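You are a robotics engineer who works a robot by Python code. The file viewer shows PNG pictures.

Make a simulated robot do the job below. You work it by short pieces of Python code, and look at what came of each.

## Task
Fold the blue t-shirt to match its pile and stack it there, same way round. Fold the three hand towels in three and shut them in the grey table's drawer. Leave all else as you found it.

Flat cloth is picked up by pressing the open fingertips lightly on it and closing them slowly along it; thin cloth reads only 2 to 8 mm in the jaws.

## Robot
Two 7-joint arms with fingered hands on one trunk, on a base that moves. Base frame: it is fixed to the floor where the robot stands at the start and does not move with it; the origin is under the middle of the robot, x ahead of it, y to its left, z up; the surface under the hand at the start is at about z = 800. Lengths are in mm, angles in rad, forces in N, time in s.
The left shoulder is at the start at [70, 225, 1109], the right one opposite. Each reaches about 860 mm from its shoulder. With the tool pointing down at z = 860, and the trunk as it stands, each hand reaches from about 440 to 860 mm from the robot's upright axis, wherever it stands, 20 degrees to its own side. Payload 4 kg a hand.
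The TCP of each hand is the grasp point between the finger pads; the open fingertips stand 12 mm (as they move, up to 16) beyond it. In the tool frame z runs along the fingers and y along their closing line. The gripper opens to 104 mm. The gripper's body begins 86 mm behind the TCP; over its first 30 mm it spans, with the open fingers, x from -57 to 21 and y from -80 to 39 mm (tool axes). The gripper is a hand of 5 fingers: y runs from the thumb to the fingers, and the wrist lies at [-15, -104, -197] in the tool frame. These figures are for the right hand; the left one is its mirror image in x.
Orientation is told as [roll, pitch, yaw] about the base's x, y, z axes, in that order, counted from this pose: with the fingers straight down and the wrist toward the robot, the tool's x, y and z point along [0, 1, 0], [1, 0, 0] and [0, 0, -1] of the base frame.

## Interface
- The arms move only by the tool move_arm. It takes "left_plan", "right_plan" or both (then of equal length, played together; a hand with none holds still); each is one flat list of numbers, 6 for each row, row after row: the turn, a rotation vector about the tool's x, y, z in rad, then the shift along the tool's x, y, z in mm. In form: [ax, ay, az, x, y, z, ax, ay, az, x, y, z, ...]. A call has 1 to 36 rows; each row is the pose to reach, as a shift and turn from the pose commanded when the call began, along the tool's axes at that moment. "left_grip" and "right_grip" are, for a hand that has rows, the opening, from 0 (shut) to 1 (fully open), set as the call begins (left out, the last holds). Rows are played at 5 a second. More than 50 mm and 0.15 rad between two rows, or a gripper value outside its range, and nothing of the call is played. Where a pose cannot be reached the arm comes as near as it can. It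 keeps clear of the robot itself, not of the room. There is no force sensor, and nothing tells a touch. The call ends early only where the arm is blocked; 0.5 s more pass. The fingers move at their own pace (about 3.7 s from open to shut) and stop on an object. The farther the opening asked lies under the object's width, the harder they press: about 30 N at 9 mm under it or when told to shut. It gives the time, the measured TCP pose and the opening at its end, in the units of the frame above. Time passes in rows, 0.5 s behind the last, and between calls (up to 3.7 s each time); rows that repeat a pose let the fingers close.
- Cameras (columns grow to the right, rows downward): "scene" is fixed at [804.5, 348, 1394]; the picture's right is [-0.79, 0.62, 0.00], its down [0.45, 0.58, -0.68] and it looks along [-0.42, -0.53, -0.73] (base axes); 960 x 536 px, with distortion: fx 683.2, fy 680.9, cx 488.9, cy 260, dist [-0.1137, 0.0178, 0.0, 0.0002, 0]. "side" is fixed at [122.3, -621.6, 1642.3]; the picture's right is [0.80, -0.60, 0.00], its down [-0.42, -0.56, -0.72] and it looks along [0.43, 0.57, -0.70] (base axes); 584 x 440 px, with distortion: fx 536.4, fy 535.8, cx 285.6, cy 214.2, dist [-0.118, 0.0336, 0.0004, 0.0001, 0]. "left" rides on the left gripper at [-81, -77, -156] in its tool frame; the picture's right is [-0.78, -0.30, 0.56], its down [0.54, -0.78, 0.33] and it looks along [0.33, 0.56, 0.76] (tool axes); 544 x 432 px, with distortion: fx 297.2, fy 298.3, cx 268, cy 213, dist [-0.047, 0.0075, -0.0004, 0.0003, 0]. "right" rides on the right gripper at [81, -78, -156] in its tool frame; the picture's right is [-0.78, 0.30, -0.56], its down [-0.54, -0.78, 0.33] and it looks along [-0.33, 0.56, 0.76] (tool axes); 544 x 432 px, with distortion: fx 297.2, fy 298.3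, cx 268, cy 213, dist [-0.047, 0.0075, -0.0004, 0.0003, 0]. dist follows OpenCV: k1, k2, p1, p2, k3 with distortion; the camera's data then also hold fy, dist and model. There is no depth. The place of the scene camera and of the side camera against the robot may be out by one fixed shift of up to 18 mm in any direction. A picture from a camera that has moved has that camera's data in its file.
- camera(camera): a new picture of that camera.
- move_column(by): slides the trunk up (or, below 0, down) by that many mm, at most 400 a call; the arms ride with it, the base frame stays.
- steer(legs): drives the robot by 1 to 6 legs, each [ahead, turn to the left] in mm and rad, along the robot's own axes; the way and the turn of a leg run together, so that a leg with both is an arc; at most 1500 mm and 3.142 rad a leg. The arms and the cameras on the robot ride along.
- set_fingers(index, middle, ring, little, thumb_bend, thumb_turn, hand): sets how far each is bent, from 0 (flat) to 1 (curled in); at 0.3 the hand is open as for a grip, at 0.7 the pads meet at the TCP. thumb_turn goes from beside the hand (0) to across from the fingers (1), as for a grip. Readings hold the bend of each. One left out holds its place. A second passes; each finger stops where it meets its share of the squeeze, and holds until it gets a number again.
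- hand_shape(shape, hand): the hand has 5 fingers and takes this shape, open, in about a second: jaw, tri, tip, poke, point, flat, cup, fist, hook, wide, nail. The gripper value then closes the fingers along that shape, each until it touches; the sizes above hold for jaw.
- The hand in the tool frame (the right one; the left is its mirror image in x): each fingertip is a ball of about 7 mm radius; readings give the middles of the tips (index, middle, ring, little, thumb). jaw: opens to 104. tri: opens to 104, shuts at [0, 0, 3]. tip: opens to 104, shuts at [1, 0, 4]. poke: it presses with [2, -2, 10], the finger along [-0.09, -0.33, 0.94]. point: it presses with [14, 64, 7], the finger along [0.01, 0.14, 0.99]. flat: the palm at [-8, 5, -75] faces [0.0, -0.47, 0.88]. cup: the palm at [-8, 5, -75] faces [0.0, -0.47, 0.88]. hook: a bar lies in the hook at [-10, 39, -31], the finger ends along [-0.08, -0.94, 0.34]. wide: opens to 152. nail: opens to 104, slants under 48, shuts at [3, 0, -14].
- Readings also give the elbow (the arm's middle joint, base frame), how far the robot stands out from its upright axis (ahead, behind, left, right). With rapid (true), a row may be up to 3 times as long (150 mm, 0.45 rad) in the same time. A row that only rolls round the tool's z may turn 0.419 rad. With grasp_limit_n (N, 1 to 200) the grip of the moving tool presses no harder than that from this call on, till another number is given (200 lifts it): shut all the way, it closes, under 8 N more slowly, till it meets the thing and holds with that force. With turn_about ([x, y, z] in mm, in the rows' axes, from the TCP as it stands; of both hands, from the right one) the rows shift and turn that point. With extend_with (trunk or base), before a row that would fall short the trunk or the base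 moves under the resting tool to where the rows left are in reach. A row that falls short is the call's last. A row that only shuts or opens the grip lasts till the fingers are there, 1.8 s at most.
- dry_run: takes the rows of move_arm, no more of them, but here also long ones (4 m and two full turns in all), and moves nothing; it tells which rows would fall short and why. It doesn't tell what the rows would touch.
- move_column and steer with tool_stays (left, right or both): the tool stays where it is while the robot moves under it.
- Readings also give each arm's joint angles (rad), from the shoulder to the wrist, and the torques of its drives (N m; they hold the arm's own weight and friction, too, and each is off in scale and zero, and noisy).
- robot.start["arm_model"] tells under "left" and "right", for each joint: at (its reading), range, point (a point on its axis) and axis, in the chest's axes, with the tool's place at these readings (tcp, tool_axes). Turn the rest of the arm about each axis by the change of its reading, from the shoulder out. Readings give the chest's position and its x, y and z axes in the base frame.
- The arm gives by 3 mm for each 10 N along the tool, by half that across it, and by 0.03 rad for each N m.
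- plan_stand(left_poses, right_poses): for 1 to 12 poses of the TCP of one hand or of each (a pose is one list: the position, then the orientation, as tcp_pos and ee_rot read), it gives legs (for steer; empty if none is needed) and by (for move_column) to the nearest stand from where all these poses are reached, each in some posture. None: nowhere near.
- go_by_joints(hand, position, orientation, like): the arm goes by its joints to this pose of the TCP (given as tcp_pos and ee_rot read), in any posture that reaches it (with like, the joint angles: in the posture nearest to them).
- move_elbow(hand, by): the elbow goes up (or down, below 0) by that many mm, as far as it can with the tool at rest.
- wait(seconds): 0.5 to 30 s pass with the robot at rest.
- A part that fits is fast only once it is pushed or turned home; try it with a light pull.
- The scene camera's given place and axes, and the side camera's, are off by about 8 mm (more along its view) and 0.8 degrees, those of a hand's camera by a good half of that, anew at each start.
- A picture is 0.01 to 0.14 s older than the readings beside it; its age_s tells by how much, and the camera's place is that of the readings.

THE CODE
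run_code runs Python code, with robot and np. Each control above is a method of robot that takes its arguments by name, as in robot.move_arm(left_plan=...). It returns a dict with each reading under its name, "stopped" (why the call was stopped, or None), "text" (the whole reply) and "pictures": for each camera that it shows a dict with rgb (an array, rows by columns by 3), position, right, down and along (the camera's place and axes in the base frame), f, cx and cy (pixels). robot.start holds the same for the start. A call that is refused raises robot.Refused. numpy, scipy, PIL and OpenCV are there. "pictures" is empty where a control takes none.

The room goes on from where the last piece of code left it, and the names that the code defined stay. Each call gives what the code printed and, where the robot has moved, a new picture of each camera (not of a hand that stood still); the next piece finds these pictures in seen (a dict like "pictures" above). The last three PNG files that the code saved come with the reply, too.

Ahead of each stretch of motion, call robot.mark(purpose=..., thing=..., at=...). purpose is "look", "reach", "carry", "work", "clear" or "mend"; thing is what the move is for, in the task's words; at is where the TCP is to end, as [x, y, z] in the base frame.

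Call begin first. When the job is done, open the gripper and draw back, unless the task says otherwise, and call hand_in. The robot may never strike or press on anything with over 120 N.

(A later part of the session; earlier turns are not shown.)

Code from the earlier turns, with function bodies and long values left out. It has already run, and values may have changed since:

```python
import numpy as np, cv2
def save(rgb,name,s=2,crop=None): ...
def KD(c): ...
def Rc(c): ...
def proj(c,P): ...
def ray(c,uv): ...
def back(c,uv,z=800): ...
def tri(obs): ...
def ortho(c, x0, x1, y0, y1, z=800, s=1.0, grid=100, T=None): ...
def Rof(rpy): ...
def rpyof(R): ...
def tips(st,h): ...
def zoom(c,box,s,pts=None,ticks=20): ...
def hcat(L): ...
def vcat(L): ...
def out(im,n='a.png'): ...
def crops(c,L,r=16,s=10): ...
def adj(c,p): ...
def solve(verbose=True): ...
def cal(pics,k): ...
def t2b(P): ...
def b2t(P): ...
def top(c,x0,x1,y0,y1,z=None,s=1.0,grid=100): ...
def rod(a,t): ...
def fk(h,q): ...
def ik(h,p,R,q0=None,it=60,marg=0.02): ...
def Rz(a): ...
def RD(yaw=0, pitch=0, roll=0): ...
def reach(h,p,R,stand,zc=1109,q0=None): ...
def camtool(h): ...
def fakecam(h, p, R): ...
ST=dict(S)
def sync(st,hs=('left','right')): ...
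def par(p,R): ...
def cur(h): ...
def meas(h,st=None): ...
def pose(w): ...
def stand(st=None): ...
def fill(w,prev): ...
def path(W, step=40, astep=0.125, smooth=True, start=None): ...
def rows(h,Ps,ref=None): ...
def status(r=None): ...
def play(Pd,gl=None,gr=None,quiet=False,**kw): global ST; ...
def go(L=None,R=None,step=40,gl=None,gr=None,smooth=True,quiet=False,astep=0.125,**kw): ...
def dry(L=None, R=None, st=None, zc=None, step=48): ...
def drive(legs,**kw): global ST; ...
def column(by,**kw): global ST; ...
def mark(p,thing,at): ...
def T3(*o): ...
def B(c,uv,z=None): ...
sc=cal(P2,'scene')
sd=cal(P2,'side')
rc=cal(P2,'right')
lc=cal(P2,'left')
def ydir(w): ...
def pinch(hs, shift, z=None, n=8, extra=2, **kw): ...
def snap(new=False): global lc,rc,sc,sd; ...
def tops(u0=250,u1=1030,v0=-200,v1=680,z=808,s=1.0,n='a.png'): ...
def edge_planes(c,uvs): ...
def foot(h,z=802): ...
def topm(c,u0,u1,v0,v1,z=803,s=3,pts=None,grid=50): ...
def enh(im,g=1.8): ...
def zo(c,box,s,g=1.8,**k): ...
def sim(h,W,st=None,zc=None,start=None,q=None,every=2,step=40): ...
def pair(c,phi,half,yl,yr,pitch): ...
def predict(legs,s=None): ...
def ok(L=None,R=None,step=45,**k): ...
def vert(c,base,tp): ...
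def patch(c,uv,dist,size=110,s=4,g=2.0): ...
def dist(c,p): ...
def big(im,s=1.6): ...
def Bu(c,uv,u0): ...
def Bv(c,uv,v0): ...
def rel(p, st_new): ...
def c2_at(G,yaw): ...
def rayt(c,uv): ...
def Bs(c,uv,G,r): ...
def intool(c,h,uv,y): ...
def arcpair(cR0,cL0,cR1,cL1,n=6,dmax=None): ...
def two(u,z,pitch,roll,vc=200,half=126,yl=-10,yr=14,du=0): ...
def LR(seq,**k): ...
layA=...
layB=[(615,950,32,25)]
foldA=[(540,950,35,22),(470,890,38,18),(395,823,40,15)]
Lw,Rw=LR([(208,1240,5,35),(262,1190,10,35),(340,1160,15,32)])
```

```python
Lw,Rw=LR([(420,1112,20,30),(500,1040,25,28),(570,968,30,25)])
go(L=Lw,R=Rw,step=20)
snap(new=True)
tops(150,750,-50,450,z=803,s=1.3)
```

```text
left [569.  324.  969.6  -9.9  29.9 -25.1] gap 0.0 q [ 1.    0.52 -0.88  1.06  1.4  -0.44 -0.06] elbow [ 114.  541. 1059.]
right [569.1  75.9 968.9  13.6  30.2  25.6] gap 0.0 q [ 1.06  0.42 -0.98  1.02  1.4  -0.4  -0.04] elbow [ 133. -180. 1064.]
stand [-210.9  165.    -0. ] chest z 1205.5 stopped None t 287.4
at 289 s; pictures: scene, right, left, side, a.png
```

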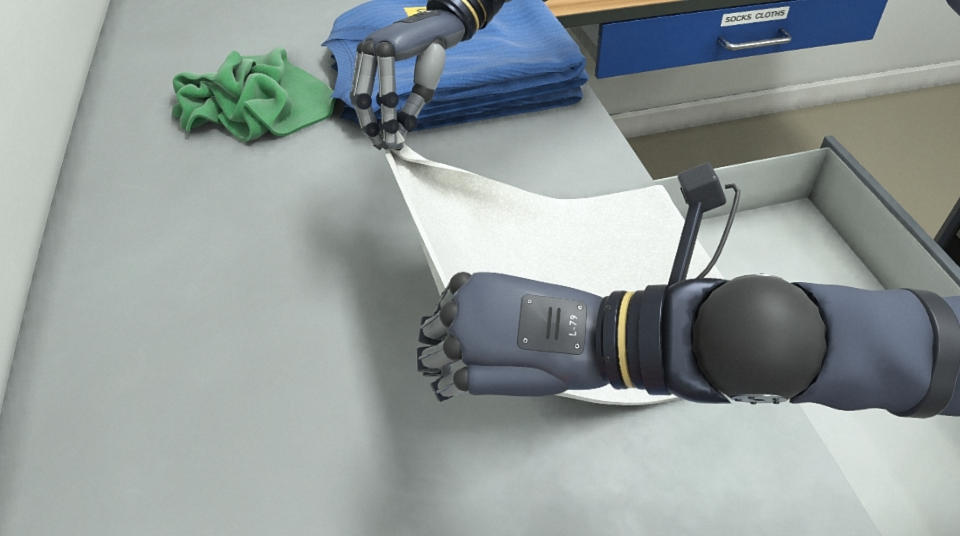

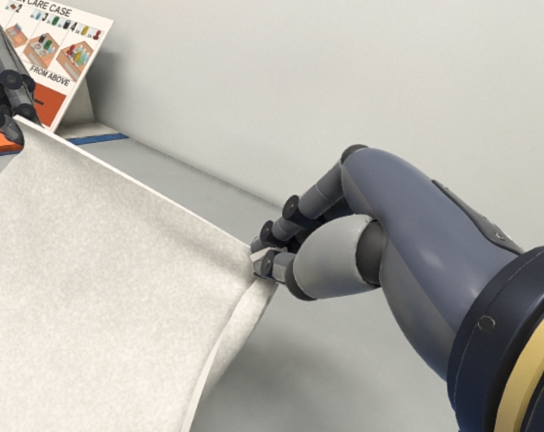

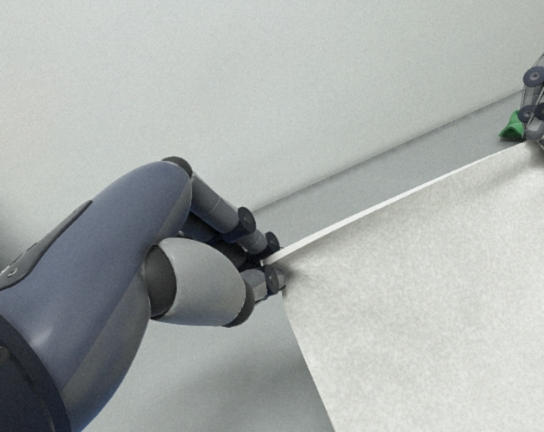

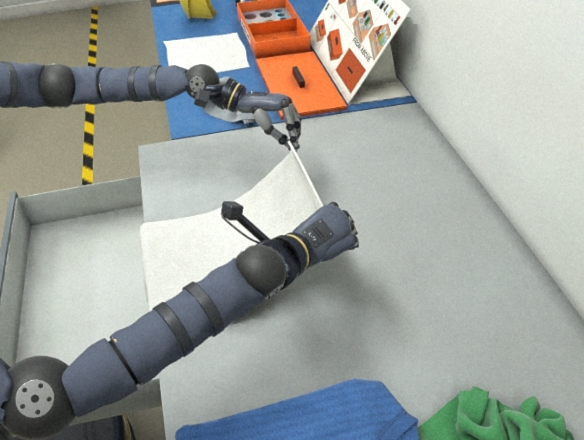

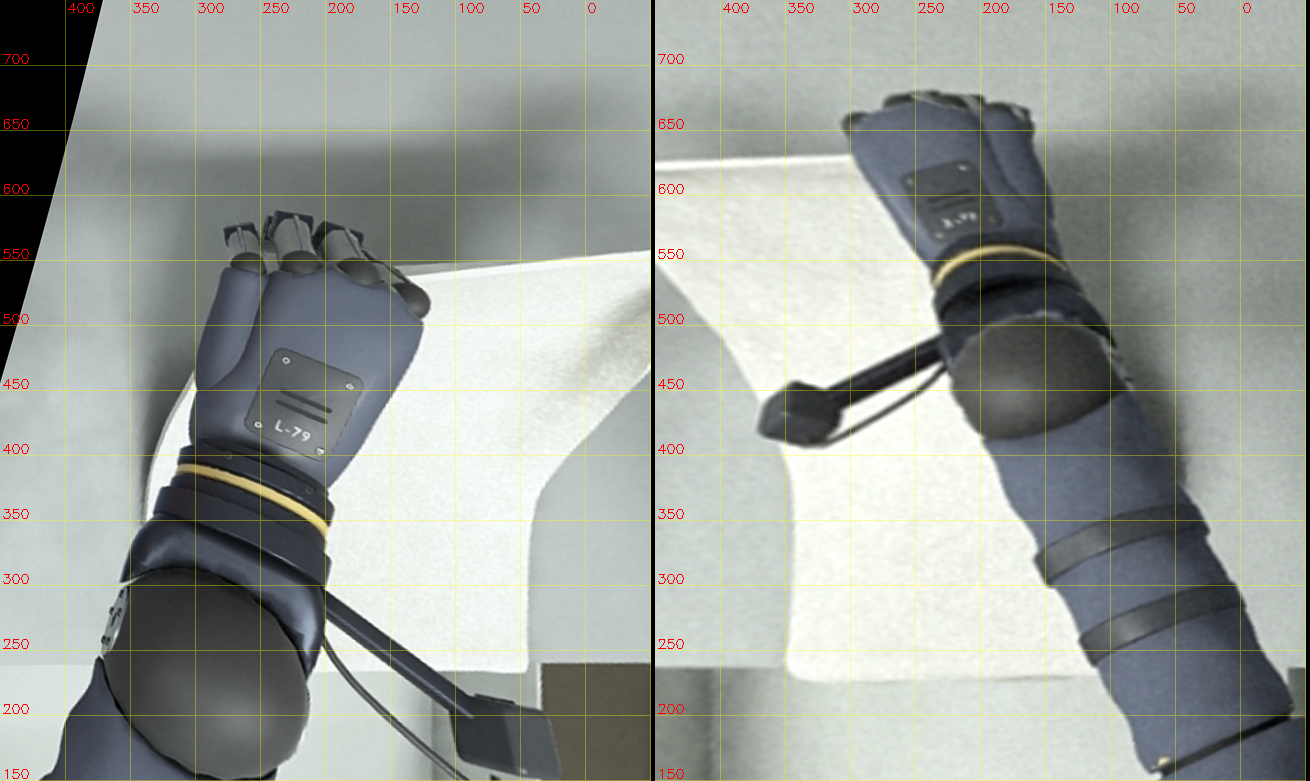

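```python
def arclen(c,uvs,v0):
    P=np.array([Bv(c,uv,v0) for uv in uvs]); return P,np.linalg.norm(np.diff(P[:,[0,2]],axis=0),axis=1).sum()
P,l=arclen(sd,[(142,223),(180,217),(215,210),(240,197),(265,176),(291,150)],340); print(P.round(),l)
Lw,Rw=LR([(612,955,32,25)])
go(L=Lw,R=Rw,step=14)
snap(new=True)
out(hcat([zo(sd,(110,200,230,350),5,g=1.5),zo(sc,(600,160,820,400),3,g=1.5)]),'a.png')
```

```text
[[234. 340. 811.]
 [317. 340. 808.]
 [395. 340. 810.]
 [453. 340. 835.]
 [511. 340. 882.]
 [569. 340. 941.]] 381.8006751459862
left [610.3 324.4 956.7  -9.9  32.  -25.3] gap 0.0 q [ 1.06  0.34 -0.73  0.7   1.66 -0.48 -0.56] elbow [ 142.  486. 1063.]
right [610.5  75.2 957.3  14.   32.   25.3] gap 0.0 q [ 1.1   0.22 -0.78  0.62  1.7  -0.46 -0.6 ] elbow [ 155. -119. 1071.]
stand [-210.9  165.    -0. ] chest z 1205.5 stopped None t 290.5
at 291 s; pictures: scene, right, left, side, a.png
```

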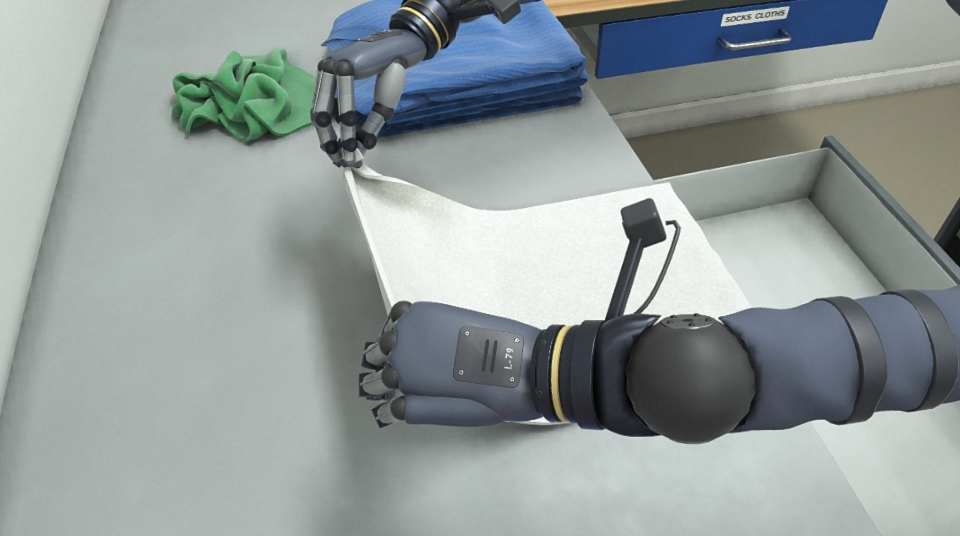

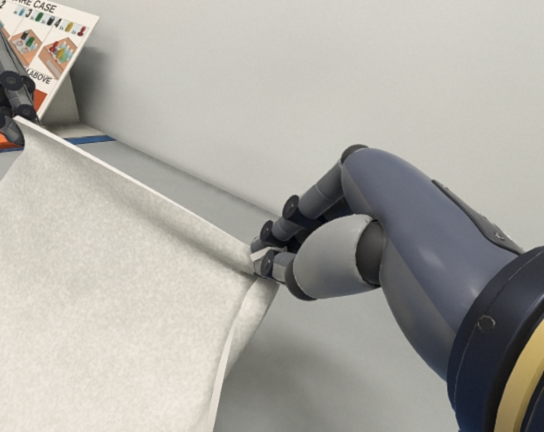

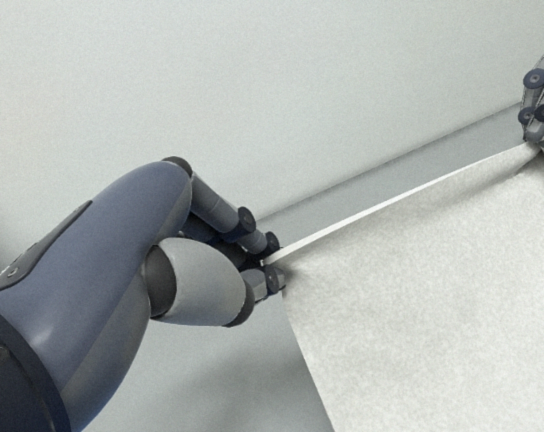

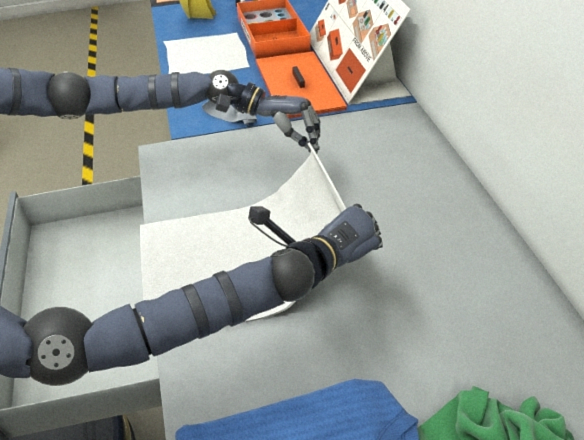

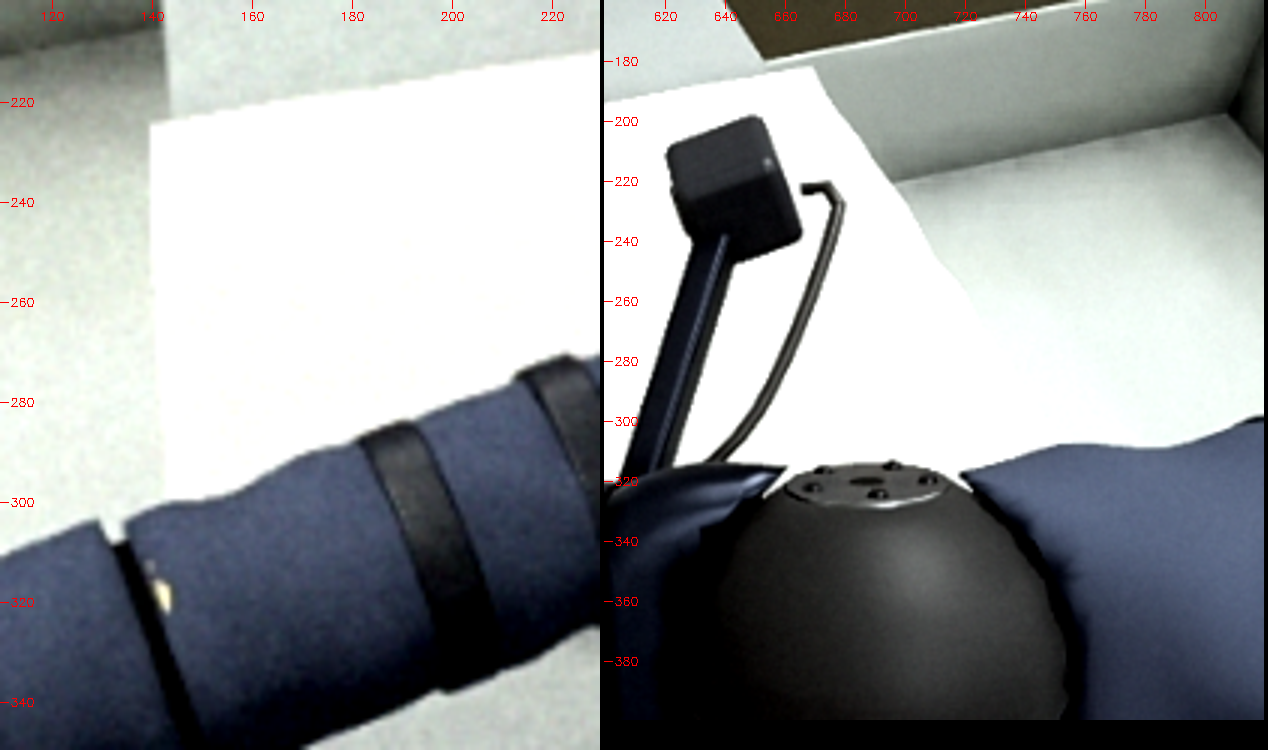

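```python
print(Bv(sc,(593,409),343),Bv(sc,(593,409),348),Bv(sd,(259,298),43),Bv(sd,(259,298),48))
out(hcat([zo(sd,(130,130,330,240),4,g=0.9),zo(sc,(330,140,690,240),2.2,g=0.9)]),'a.png')
P,l=arclen(sd,[(140,224),(180,218),(230,210),(255,204),(275,193),(295,175),(312,152)],340); print(P.round(),l)
P,l=arclen(sc,[(669,182),(600,194),(540,205),(500,210),(470,207),(430,190),(400,178),(365,170)],46); print(P.round(),l)
```

```text
[444.34 343.   832.82] [447.28 348.   842.51] [432.77  43.   862.31] [433.51  48.   855.48]
[[229. 340. 809.]
 [316. 340. 805.]
 [428. 340. 802.]
 [485. 340. 806.]
 [532. 340. 828.]
 [578. 340. 870.]
 [615. 340. 926.]] 437.60600436008303
[[223.  46. 805.]
 [319.  46. 808.]
 [398.  46. 809.]
 [449.  46. 813.]
 [485.  46. 828.]
 [531.  46. 866.]
 [563.  46. 892.]
 [599.  46. 912.]] 406.36403398156716
at 291 s; pictures: a.png
```

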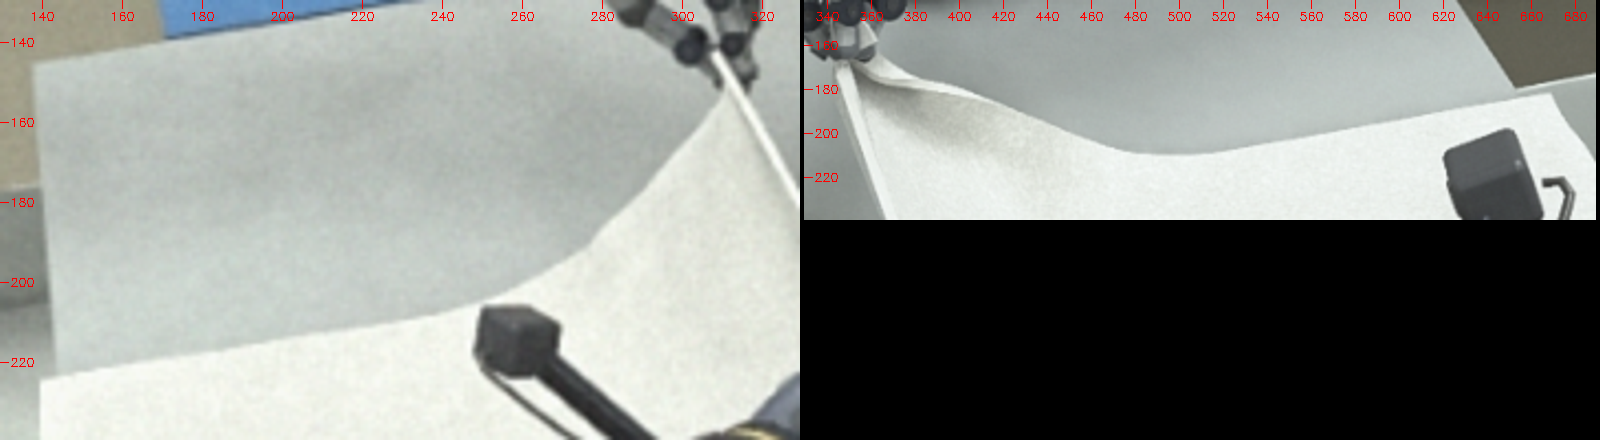

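```python
mark('work','white hand towel (first fold)',(424,200,824))
Lw,Rw=LR([(560,938,35,22),(495,885,38,18),(440,838,40,15),(424,825,40,14)],du=-3)
if ok(L=Lw,R=Rw): go(L=Lw,R=Rw,step=20)
snap(new=True)
tops(150,750,-50,450,z=808,s=1.3)
```

```text
left [419.5 324.2 827.4 -10.   40.4 -14.1] gap 0.0 q [ 0.21  0.45 -0.42  1.57  0.48 -0.22  0.21] elbow [-59. 526. 915.]
right [425.7  75.7 828.5  13.9  40.3  14.4] gap 0.0 q [ 0.29  0.35 -0.52  1.52  0.37 -0.24  0.27] elbow [ -36. -165.  910.]
stand [-210.9  165.    -0. ] chest z 1205.5 stopped None t 293.7
at 294 s; pictures: scene, right, left, side, a.png
```

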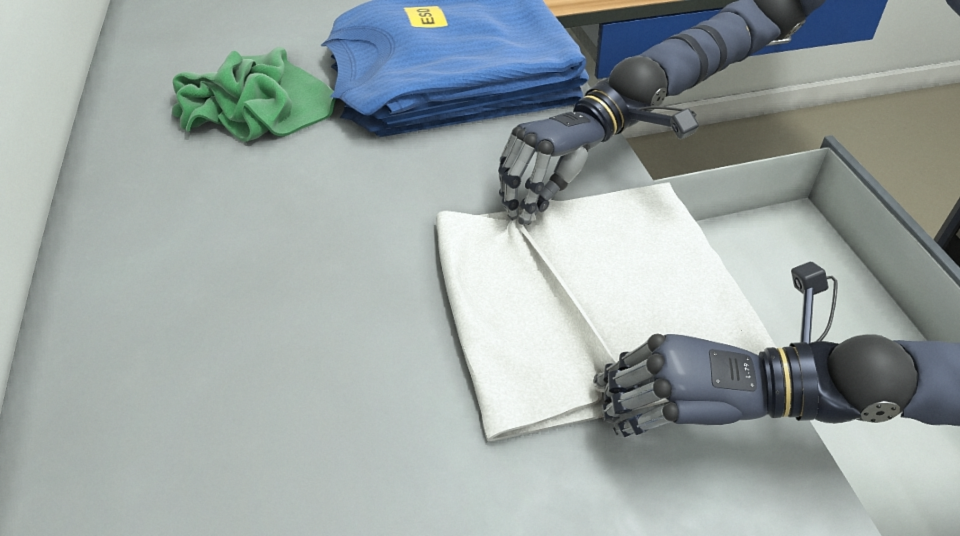

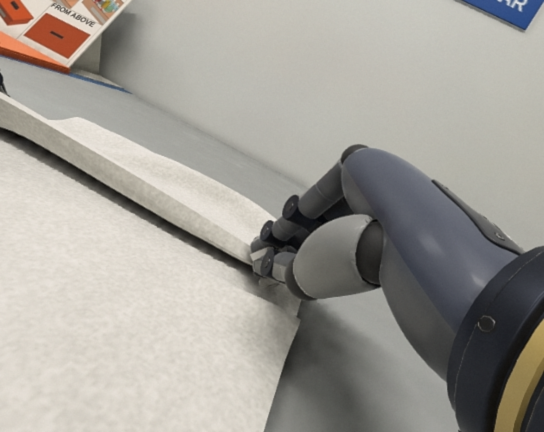

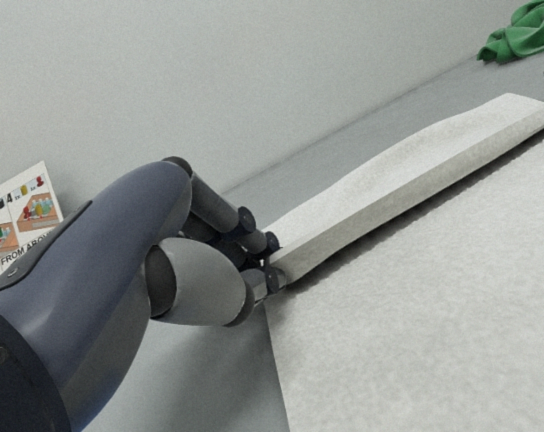

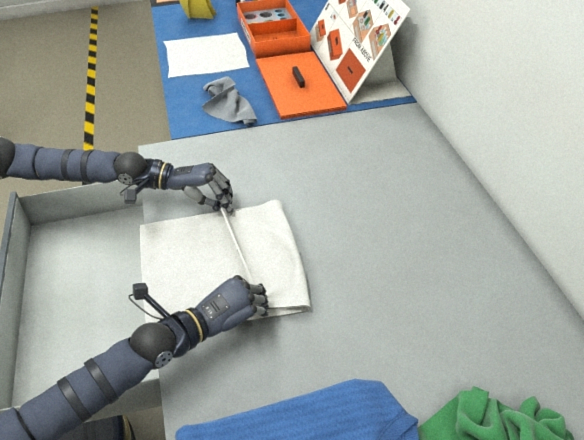

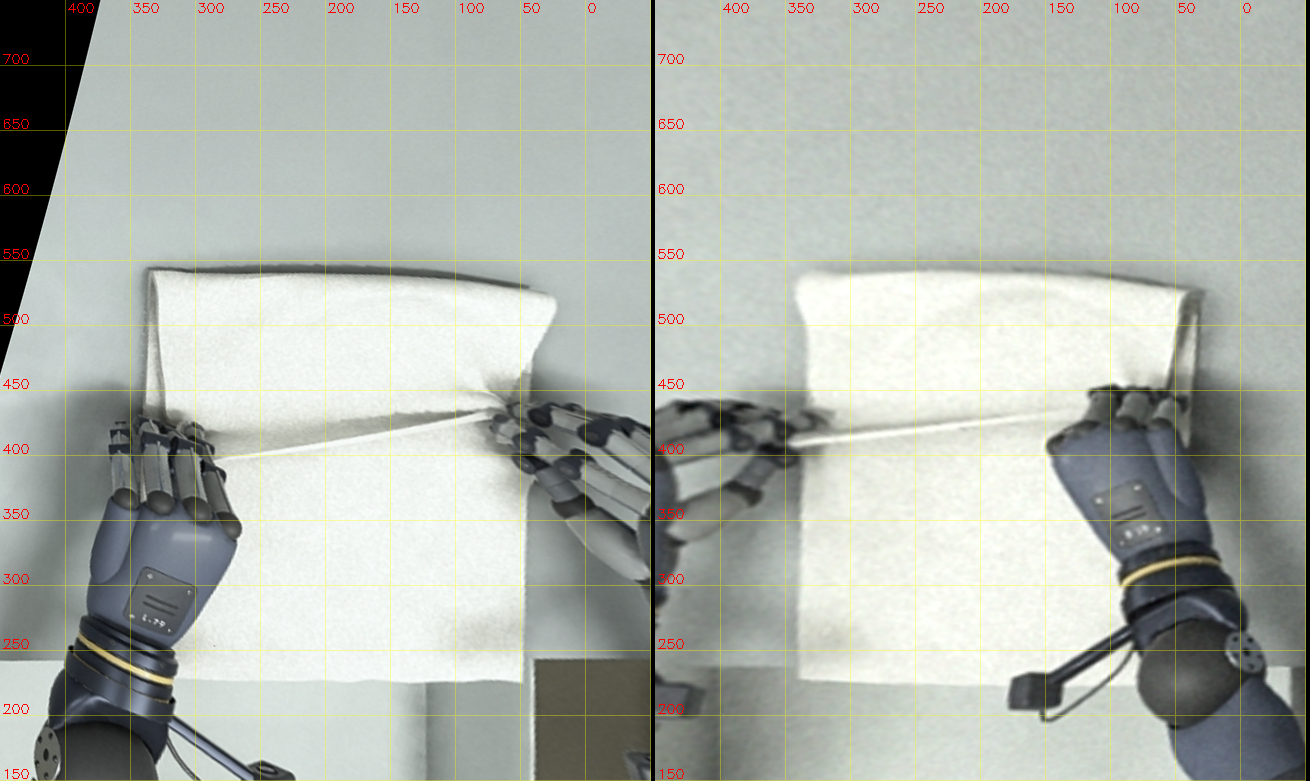

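```python
go(L=[(428,326,832,-10,42,-12),(428,326,823,-10,45,-10)],R=[(450,74,835,14,42,12),(450,72,824,14,45,10)],step=12)
snap(new=True)
tops(200,600,0,400,z=808,s=1.8)
```

```text
left [426.8 323.7 826.1  -9.9  45.2 -10.2] gap 0.0 q [ 0.17  0.36 -0.35  1.54  0.36 -0.14  0.16] elbow [-69. 499. 902.]
right [448.3  75.2 827.7  13.9  45.2  10.4] gap 0.0 q [ 0.29  0.26 -0.47  1.43  0.27 -0.14  0.22] elbow [ -31. -139.  903.]
stand [-210.9  165.    -0. ] chest z 1205.5 stopped None t 295.2
at 295 s; pictures: scene, right, left, side, a.png
```

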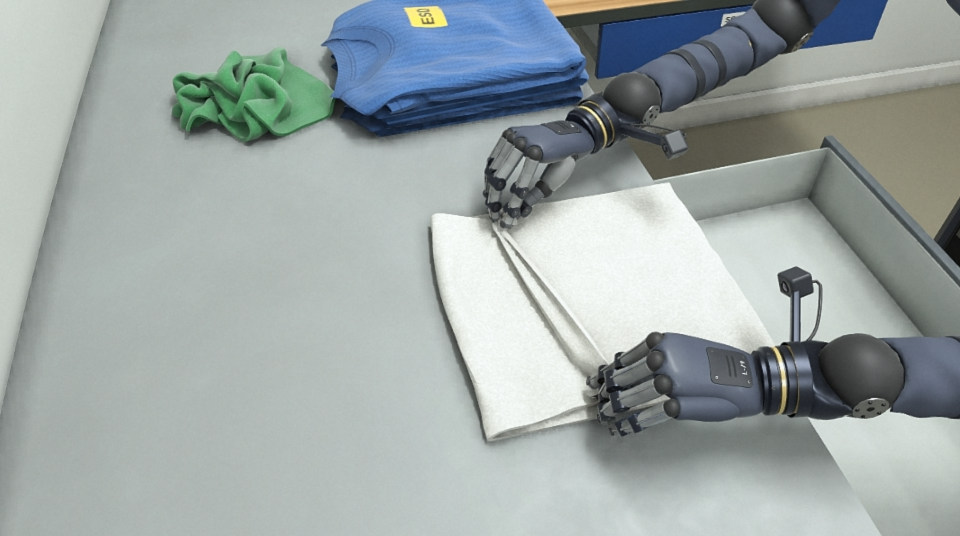

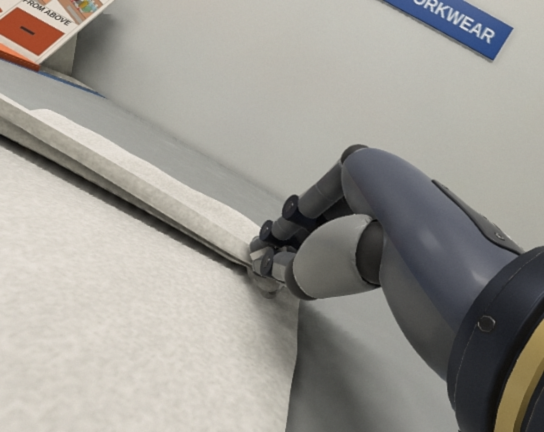

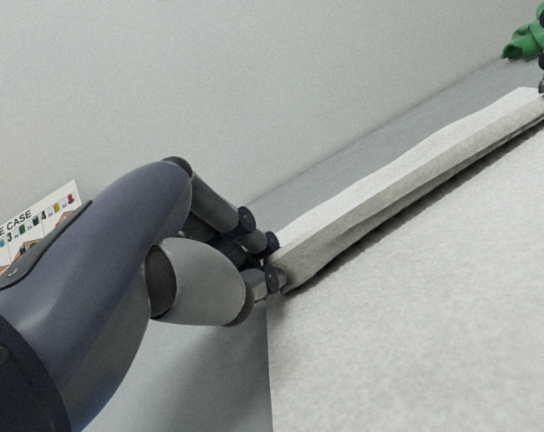

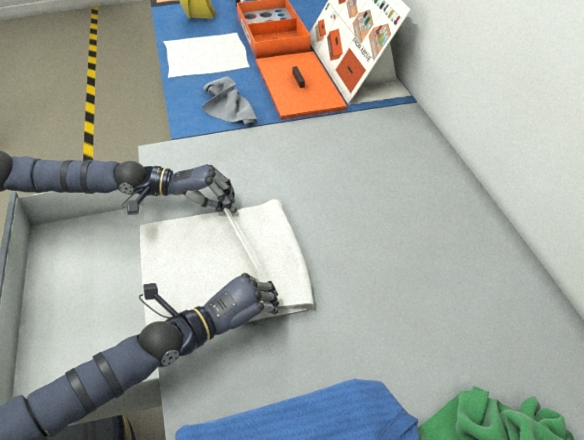

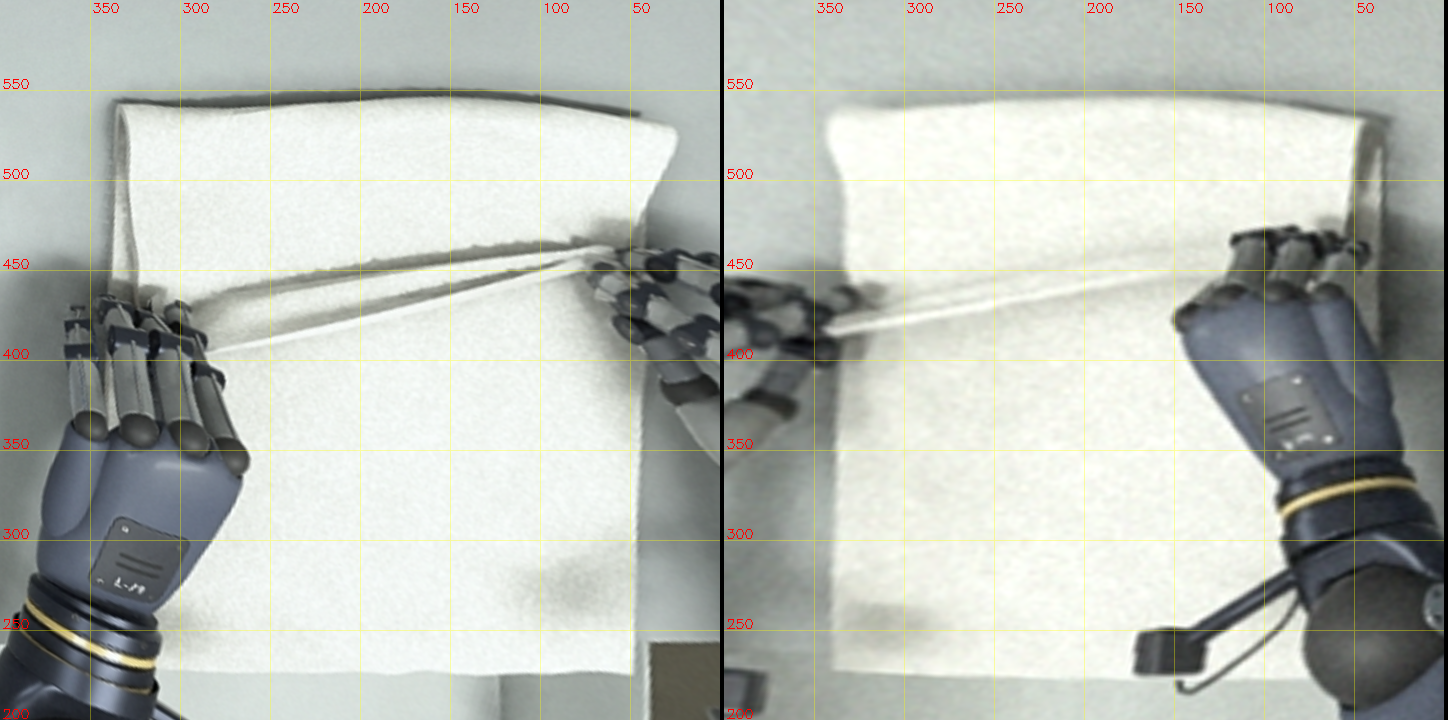

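```python
go(L=[(413,326,828,-10,44,-10)],R=[(428,72,830,14,44,10)],step=10,quiet=True)
cl,cr=cur('left'),cur('right')
mark('clear','white hand towel',(400,200,880))
play({'left':np.array([cl+[0,0,2,0,0,0]]*2),'right':np.array([cr+[0,0,2,0,0,0]]*2)},gl=0.2,gr=0.2,quiet=True)
go(L=[(392,330,838,-10,42,-10),(390,328,880,-10,32,-8),(470,312,905,-10,18,0)],R=[(405,64,840,14,42,10),(400,66,880,14,32,8),(470,70,905,12,18,0)],step=25,gl=0.32,gr=0.32)
snap(new=True)
tops(200,600,0,400,z=808,s=1.8)
```

```text
left [468.8 311.7 905.9 -10.   17.7   0.1] gap 33.4 q [ 0.56  0.24 -0.38  1.59  0.22 -1.09  0.24] elbow [ 47. 461. 943.]
right [469.   70.1 905.8  11.9  18.1   0.1] gap 32.1 q [ 0.61  0.2  -0.5   1.55  0.18 -1.08  0.34] elbow [  61. -119.  950.]
stand [-210.9  165.    -0. ] chest z 1205.7 stopped None t 299.4
at 299 s; pictures: scene, right, left, side, a.png
```

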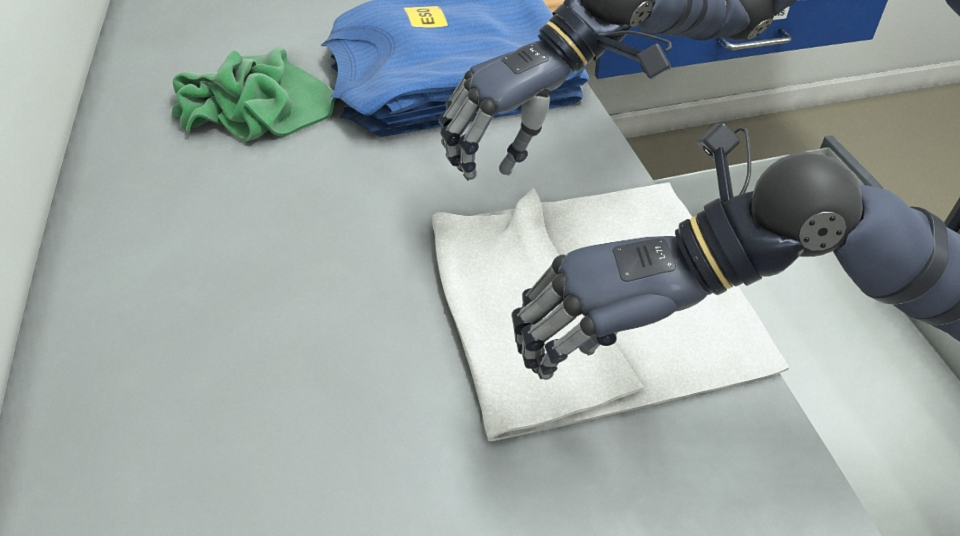

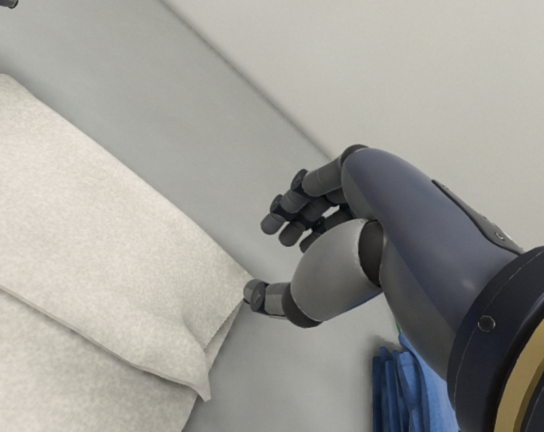

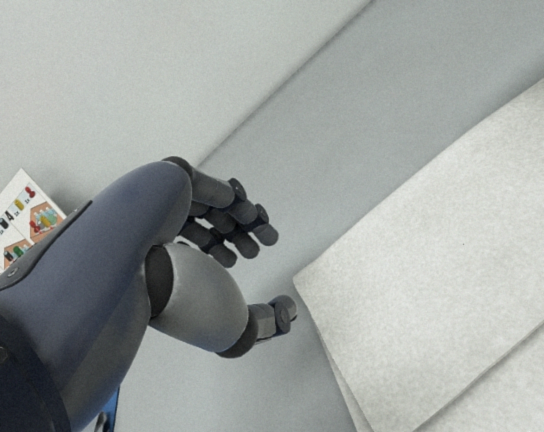

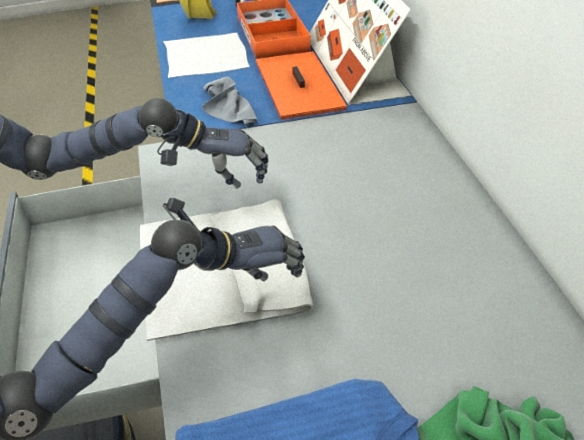

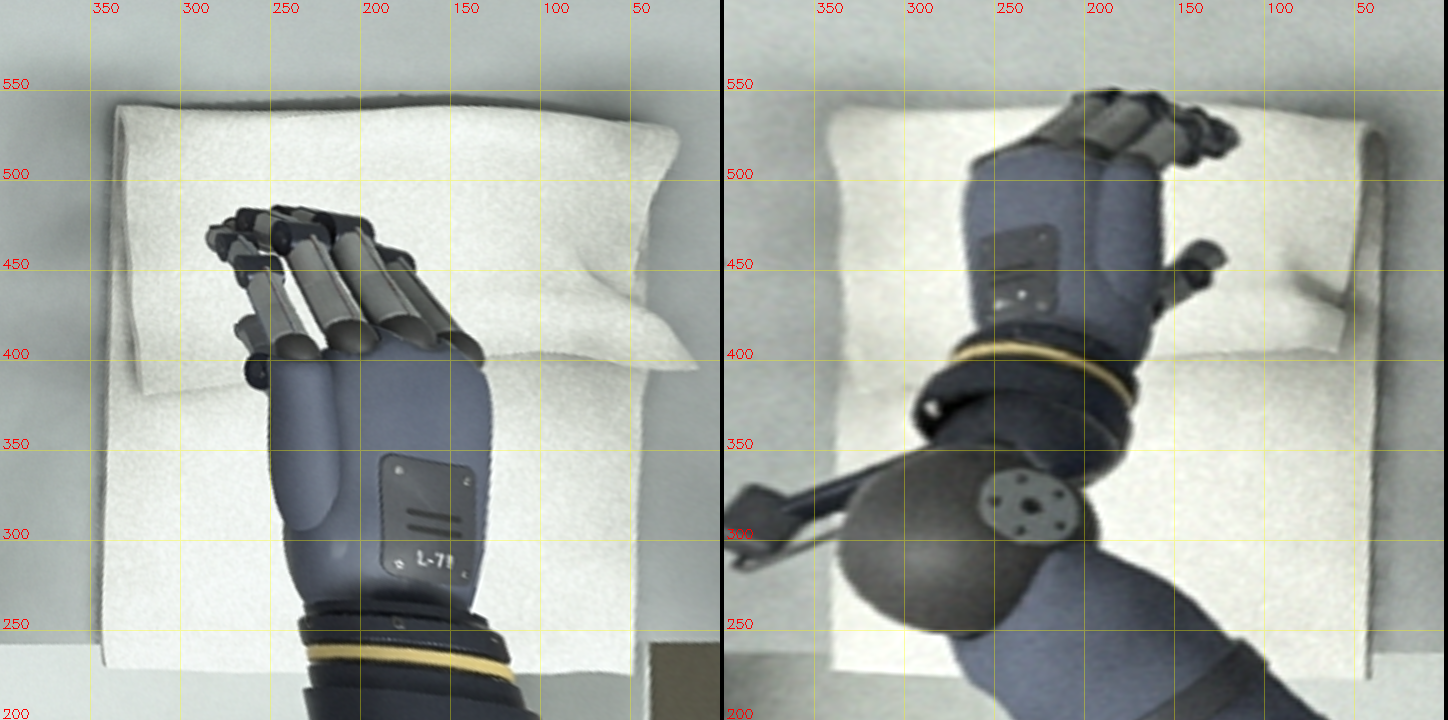

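```python
mark('reach','white hand towel (crease)',(528,190,811))
Lw=[(528,309,850,-9,2,0),(532,308,811,-9,-2,0)]; Rw=[(521,68,850,9,2,0),(525,68,811,9,-2,0)]
if ok(L=Lw,R=Rw):
    go(L=Lw,R=Rw,step=25)
    snap(new=True)
    out(hcat([zo(lc,(180,150,400,380),3,g=1.3),zo(rc,(140,150,360,380),3,g=1.3)]),'a.png')
```

```text
left [530.2 306.9 815.2  -9.2  -1.8  -0.2] gap 33.6 q [ 0.93  0.09 -0.48  0.74  0.37 -0.99  0.11] elbow [ 134.  408. 1025.]
right [524.   68.5 815.9   9.   -1.7   0.2] gap 32.5 q [ 0.96  0.05 -0.64  0.74  0.39 -0.98  0.26] elbow [ 139.  -66. 1030.]
stand [-210.9  165.    -0.1] chest z 1206.5 stopped None t 300.8
at 301 s; pictures: scene, right, left, side, a.png
```

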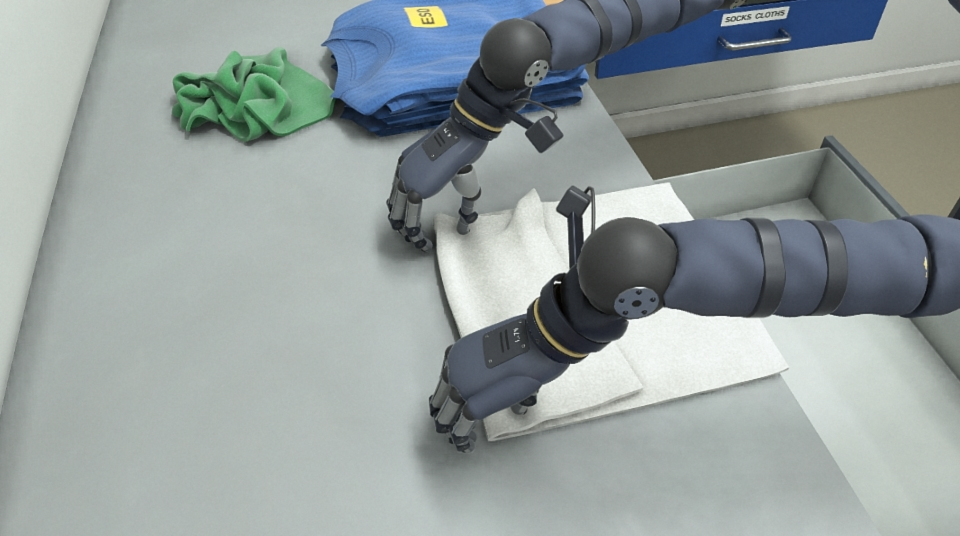

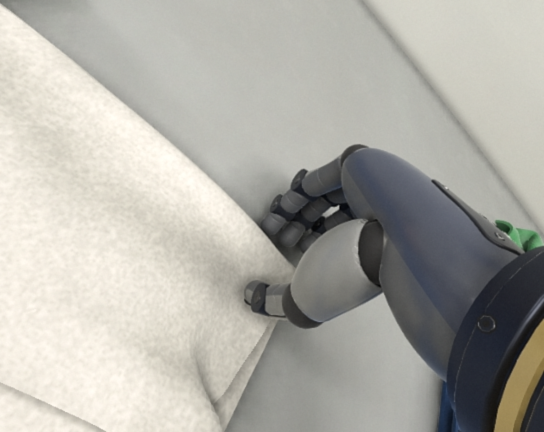

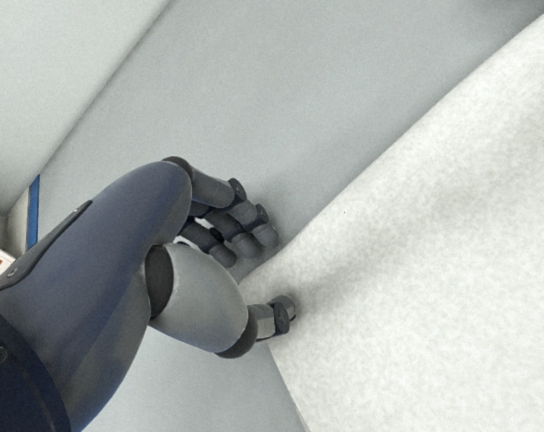

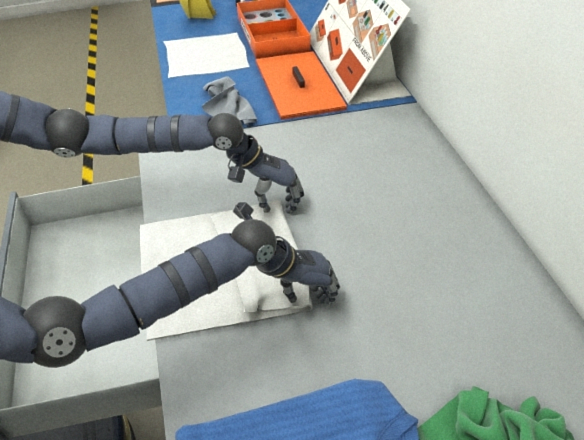

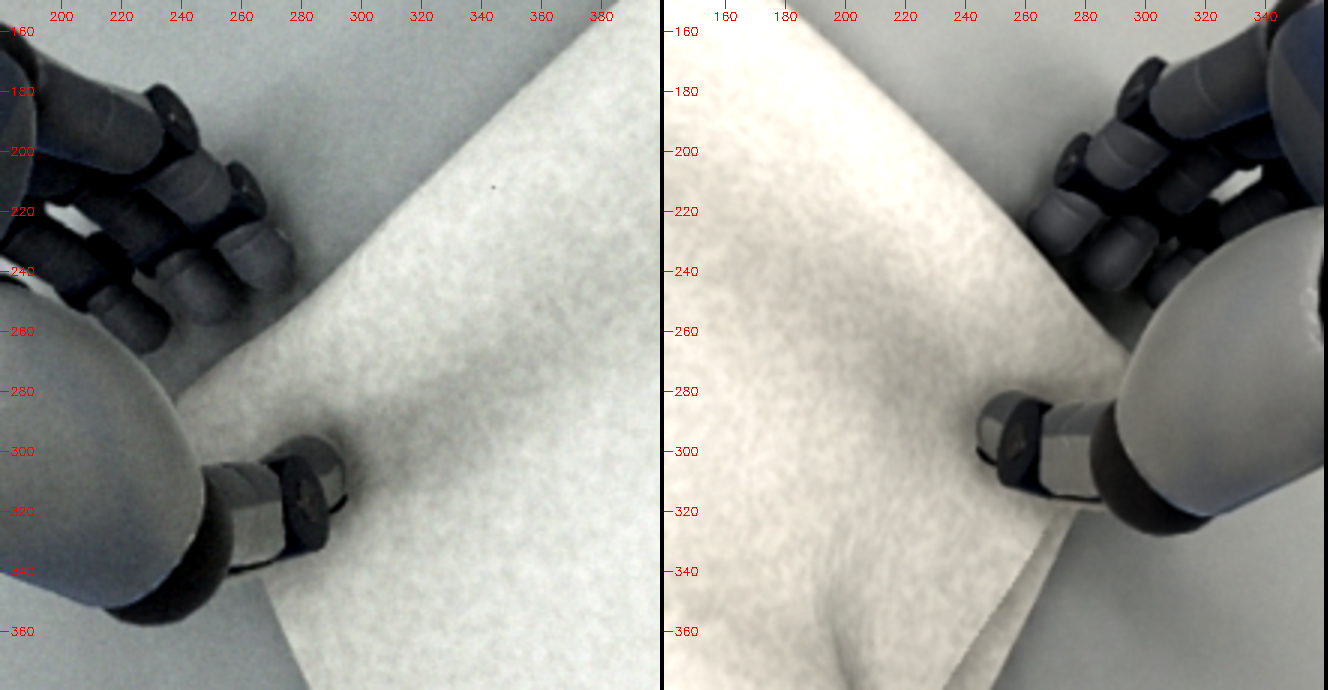

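```python
pinch(('left','right'),-12)
print(ST['left_fingertips'],ST['right_fingertips'])
mark('work','white hand towel (second fold)',(242,190,830))
cl,cr=cur('left'),cur('right')
def both(seq,vl,vr,yl=-9,yr=9,du=0):
    return [(s[0]+du,vl,s[1],yl,s[2],0) for s in seq],[(s[0]-du,vr,s[1],yr,s[2],0) for s in seq]
Lw,Rw=both([(508,850,2),(470,905,10),(405,932,20)],cl[1]+1,cr[1]-1,du=3)
go(L=Lw,R=Rw,step=22)
snap(new=True)
```

```text
left [519.3 307.5 815.9  -9.2  -1.6  -0.3] gap 0.0 q [ 0.88  0.11 -0.48  0.85  0.36 -1.03  0.14] elbow [ 124.  417. 1011.]
right [512.9  67.1 816.    9.   -1.5   0.2] gap 0.0 q [ 0.91  0.08 -0.64  0.86  0.38 -1.02  0.29] elbow [ 129.  -77. 1016.]
stand [-210.9  165.    -0.1] chest z 1206.3 stopped None t 303.1
[[-6.2, 4.8, 4.5], [8.2, 3.3, 5.0], [27.4, 0.3, -0.1], [42.8, 1.9, -11.8], [-0.5, -9.6, 2.9]] [[5.7, 3.7, 5.2], [-9.1, 5.8, 4.2], [-27.5, -0.9, 1.0], [-42.1, 2.0, -12.6], [0.7, -10.7, 3.8]]
left [407.1 310.3 932.5  -9.1  20.   -0.1] gap 0.0 q [ 0.47  0.37 -0.45  1.9   0.19 -1.2   0.42] elbow [ 16. 501. 936.]
right [401.4  65.7 932.6   8.9  20.1   0.1] gap 0.0 q [ 0.55  0.36 -0.62  1.89  0.12 -1.24  0.59] elbow [  35. -166.  946.]
stand [-210.9  165.    -0. ] chest z 1205.2 stopped None t 305.4
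at 306 s; pictures: scene, right, left, side
```

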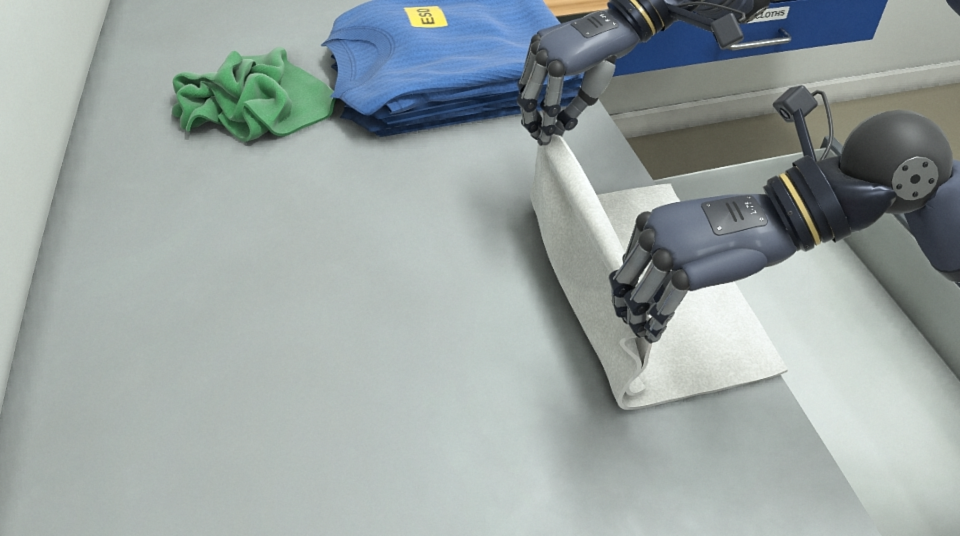

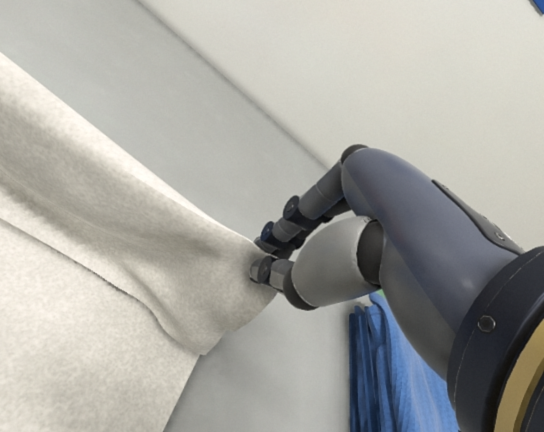

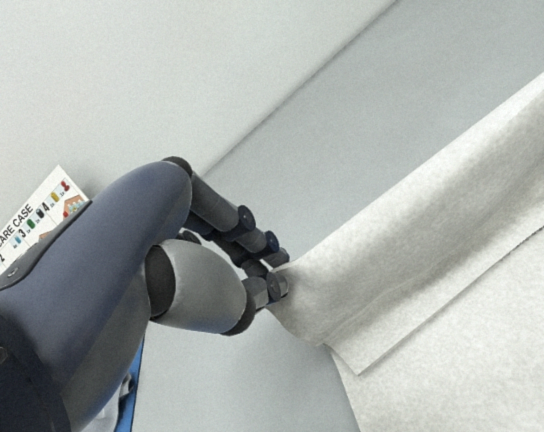

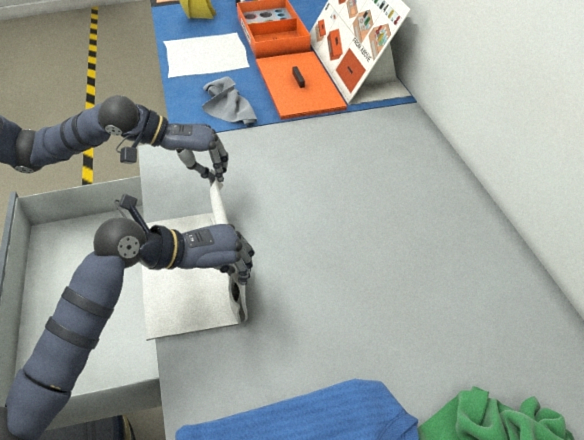

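```python
Lw,Rw=both([(392,958,22),(380,968,24)],cl[1]+1,cr[1]-1,du=3)
go(L=Lw,R=Rw,step=14)
snap(new=True)
```

```text
left [381.2 310.2 968.9  -8.9  24.   -0.2] gap 0.0 q [ 0.43  0.4  -0.42  2.05  0.17 -1.25  0.45] elbow [  5. 509. 934.]
right [375.   65.  969.2   8.9  24.    0.1] gap 0.0 q [ 0.52  0.38 -0.61  2.04  0.08 -1.31  0.61] elbow [  27. -173.  944.]
stand [-210.9  165.    -0. ] chest z 1205.2 stopped None t 306.7
at 308 s; pictures: scene, right, left, side
```

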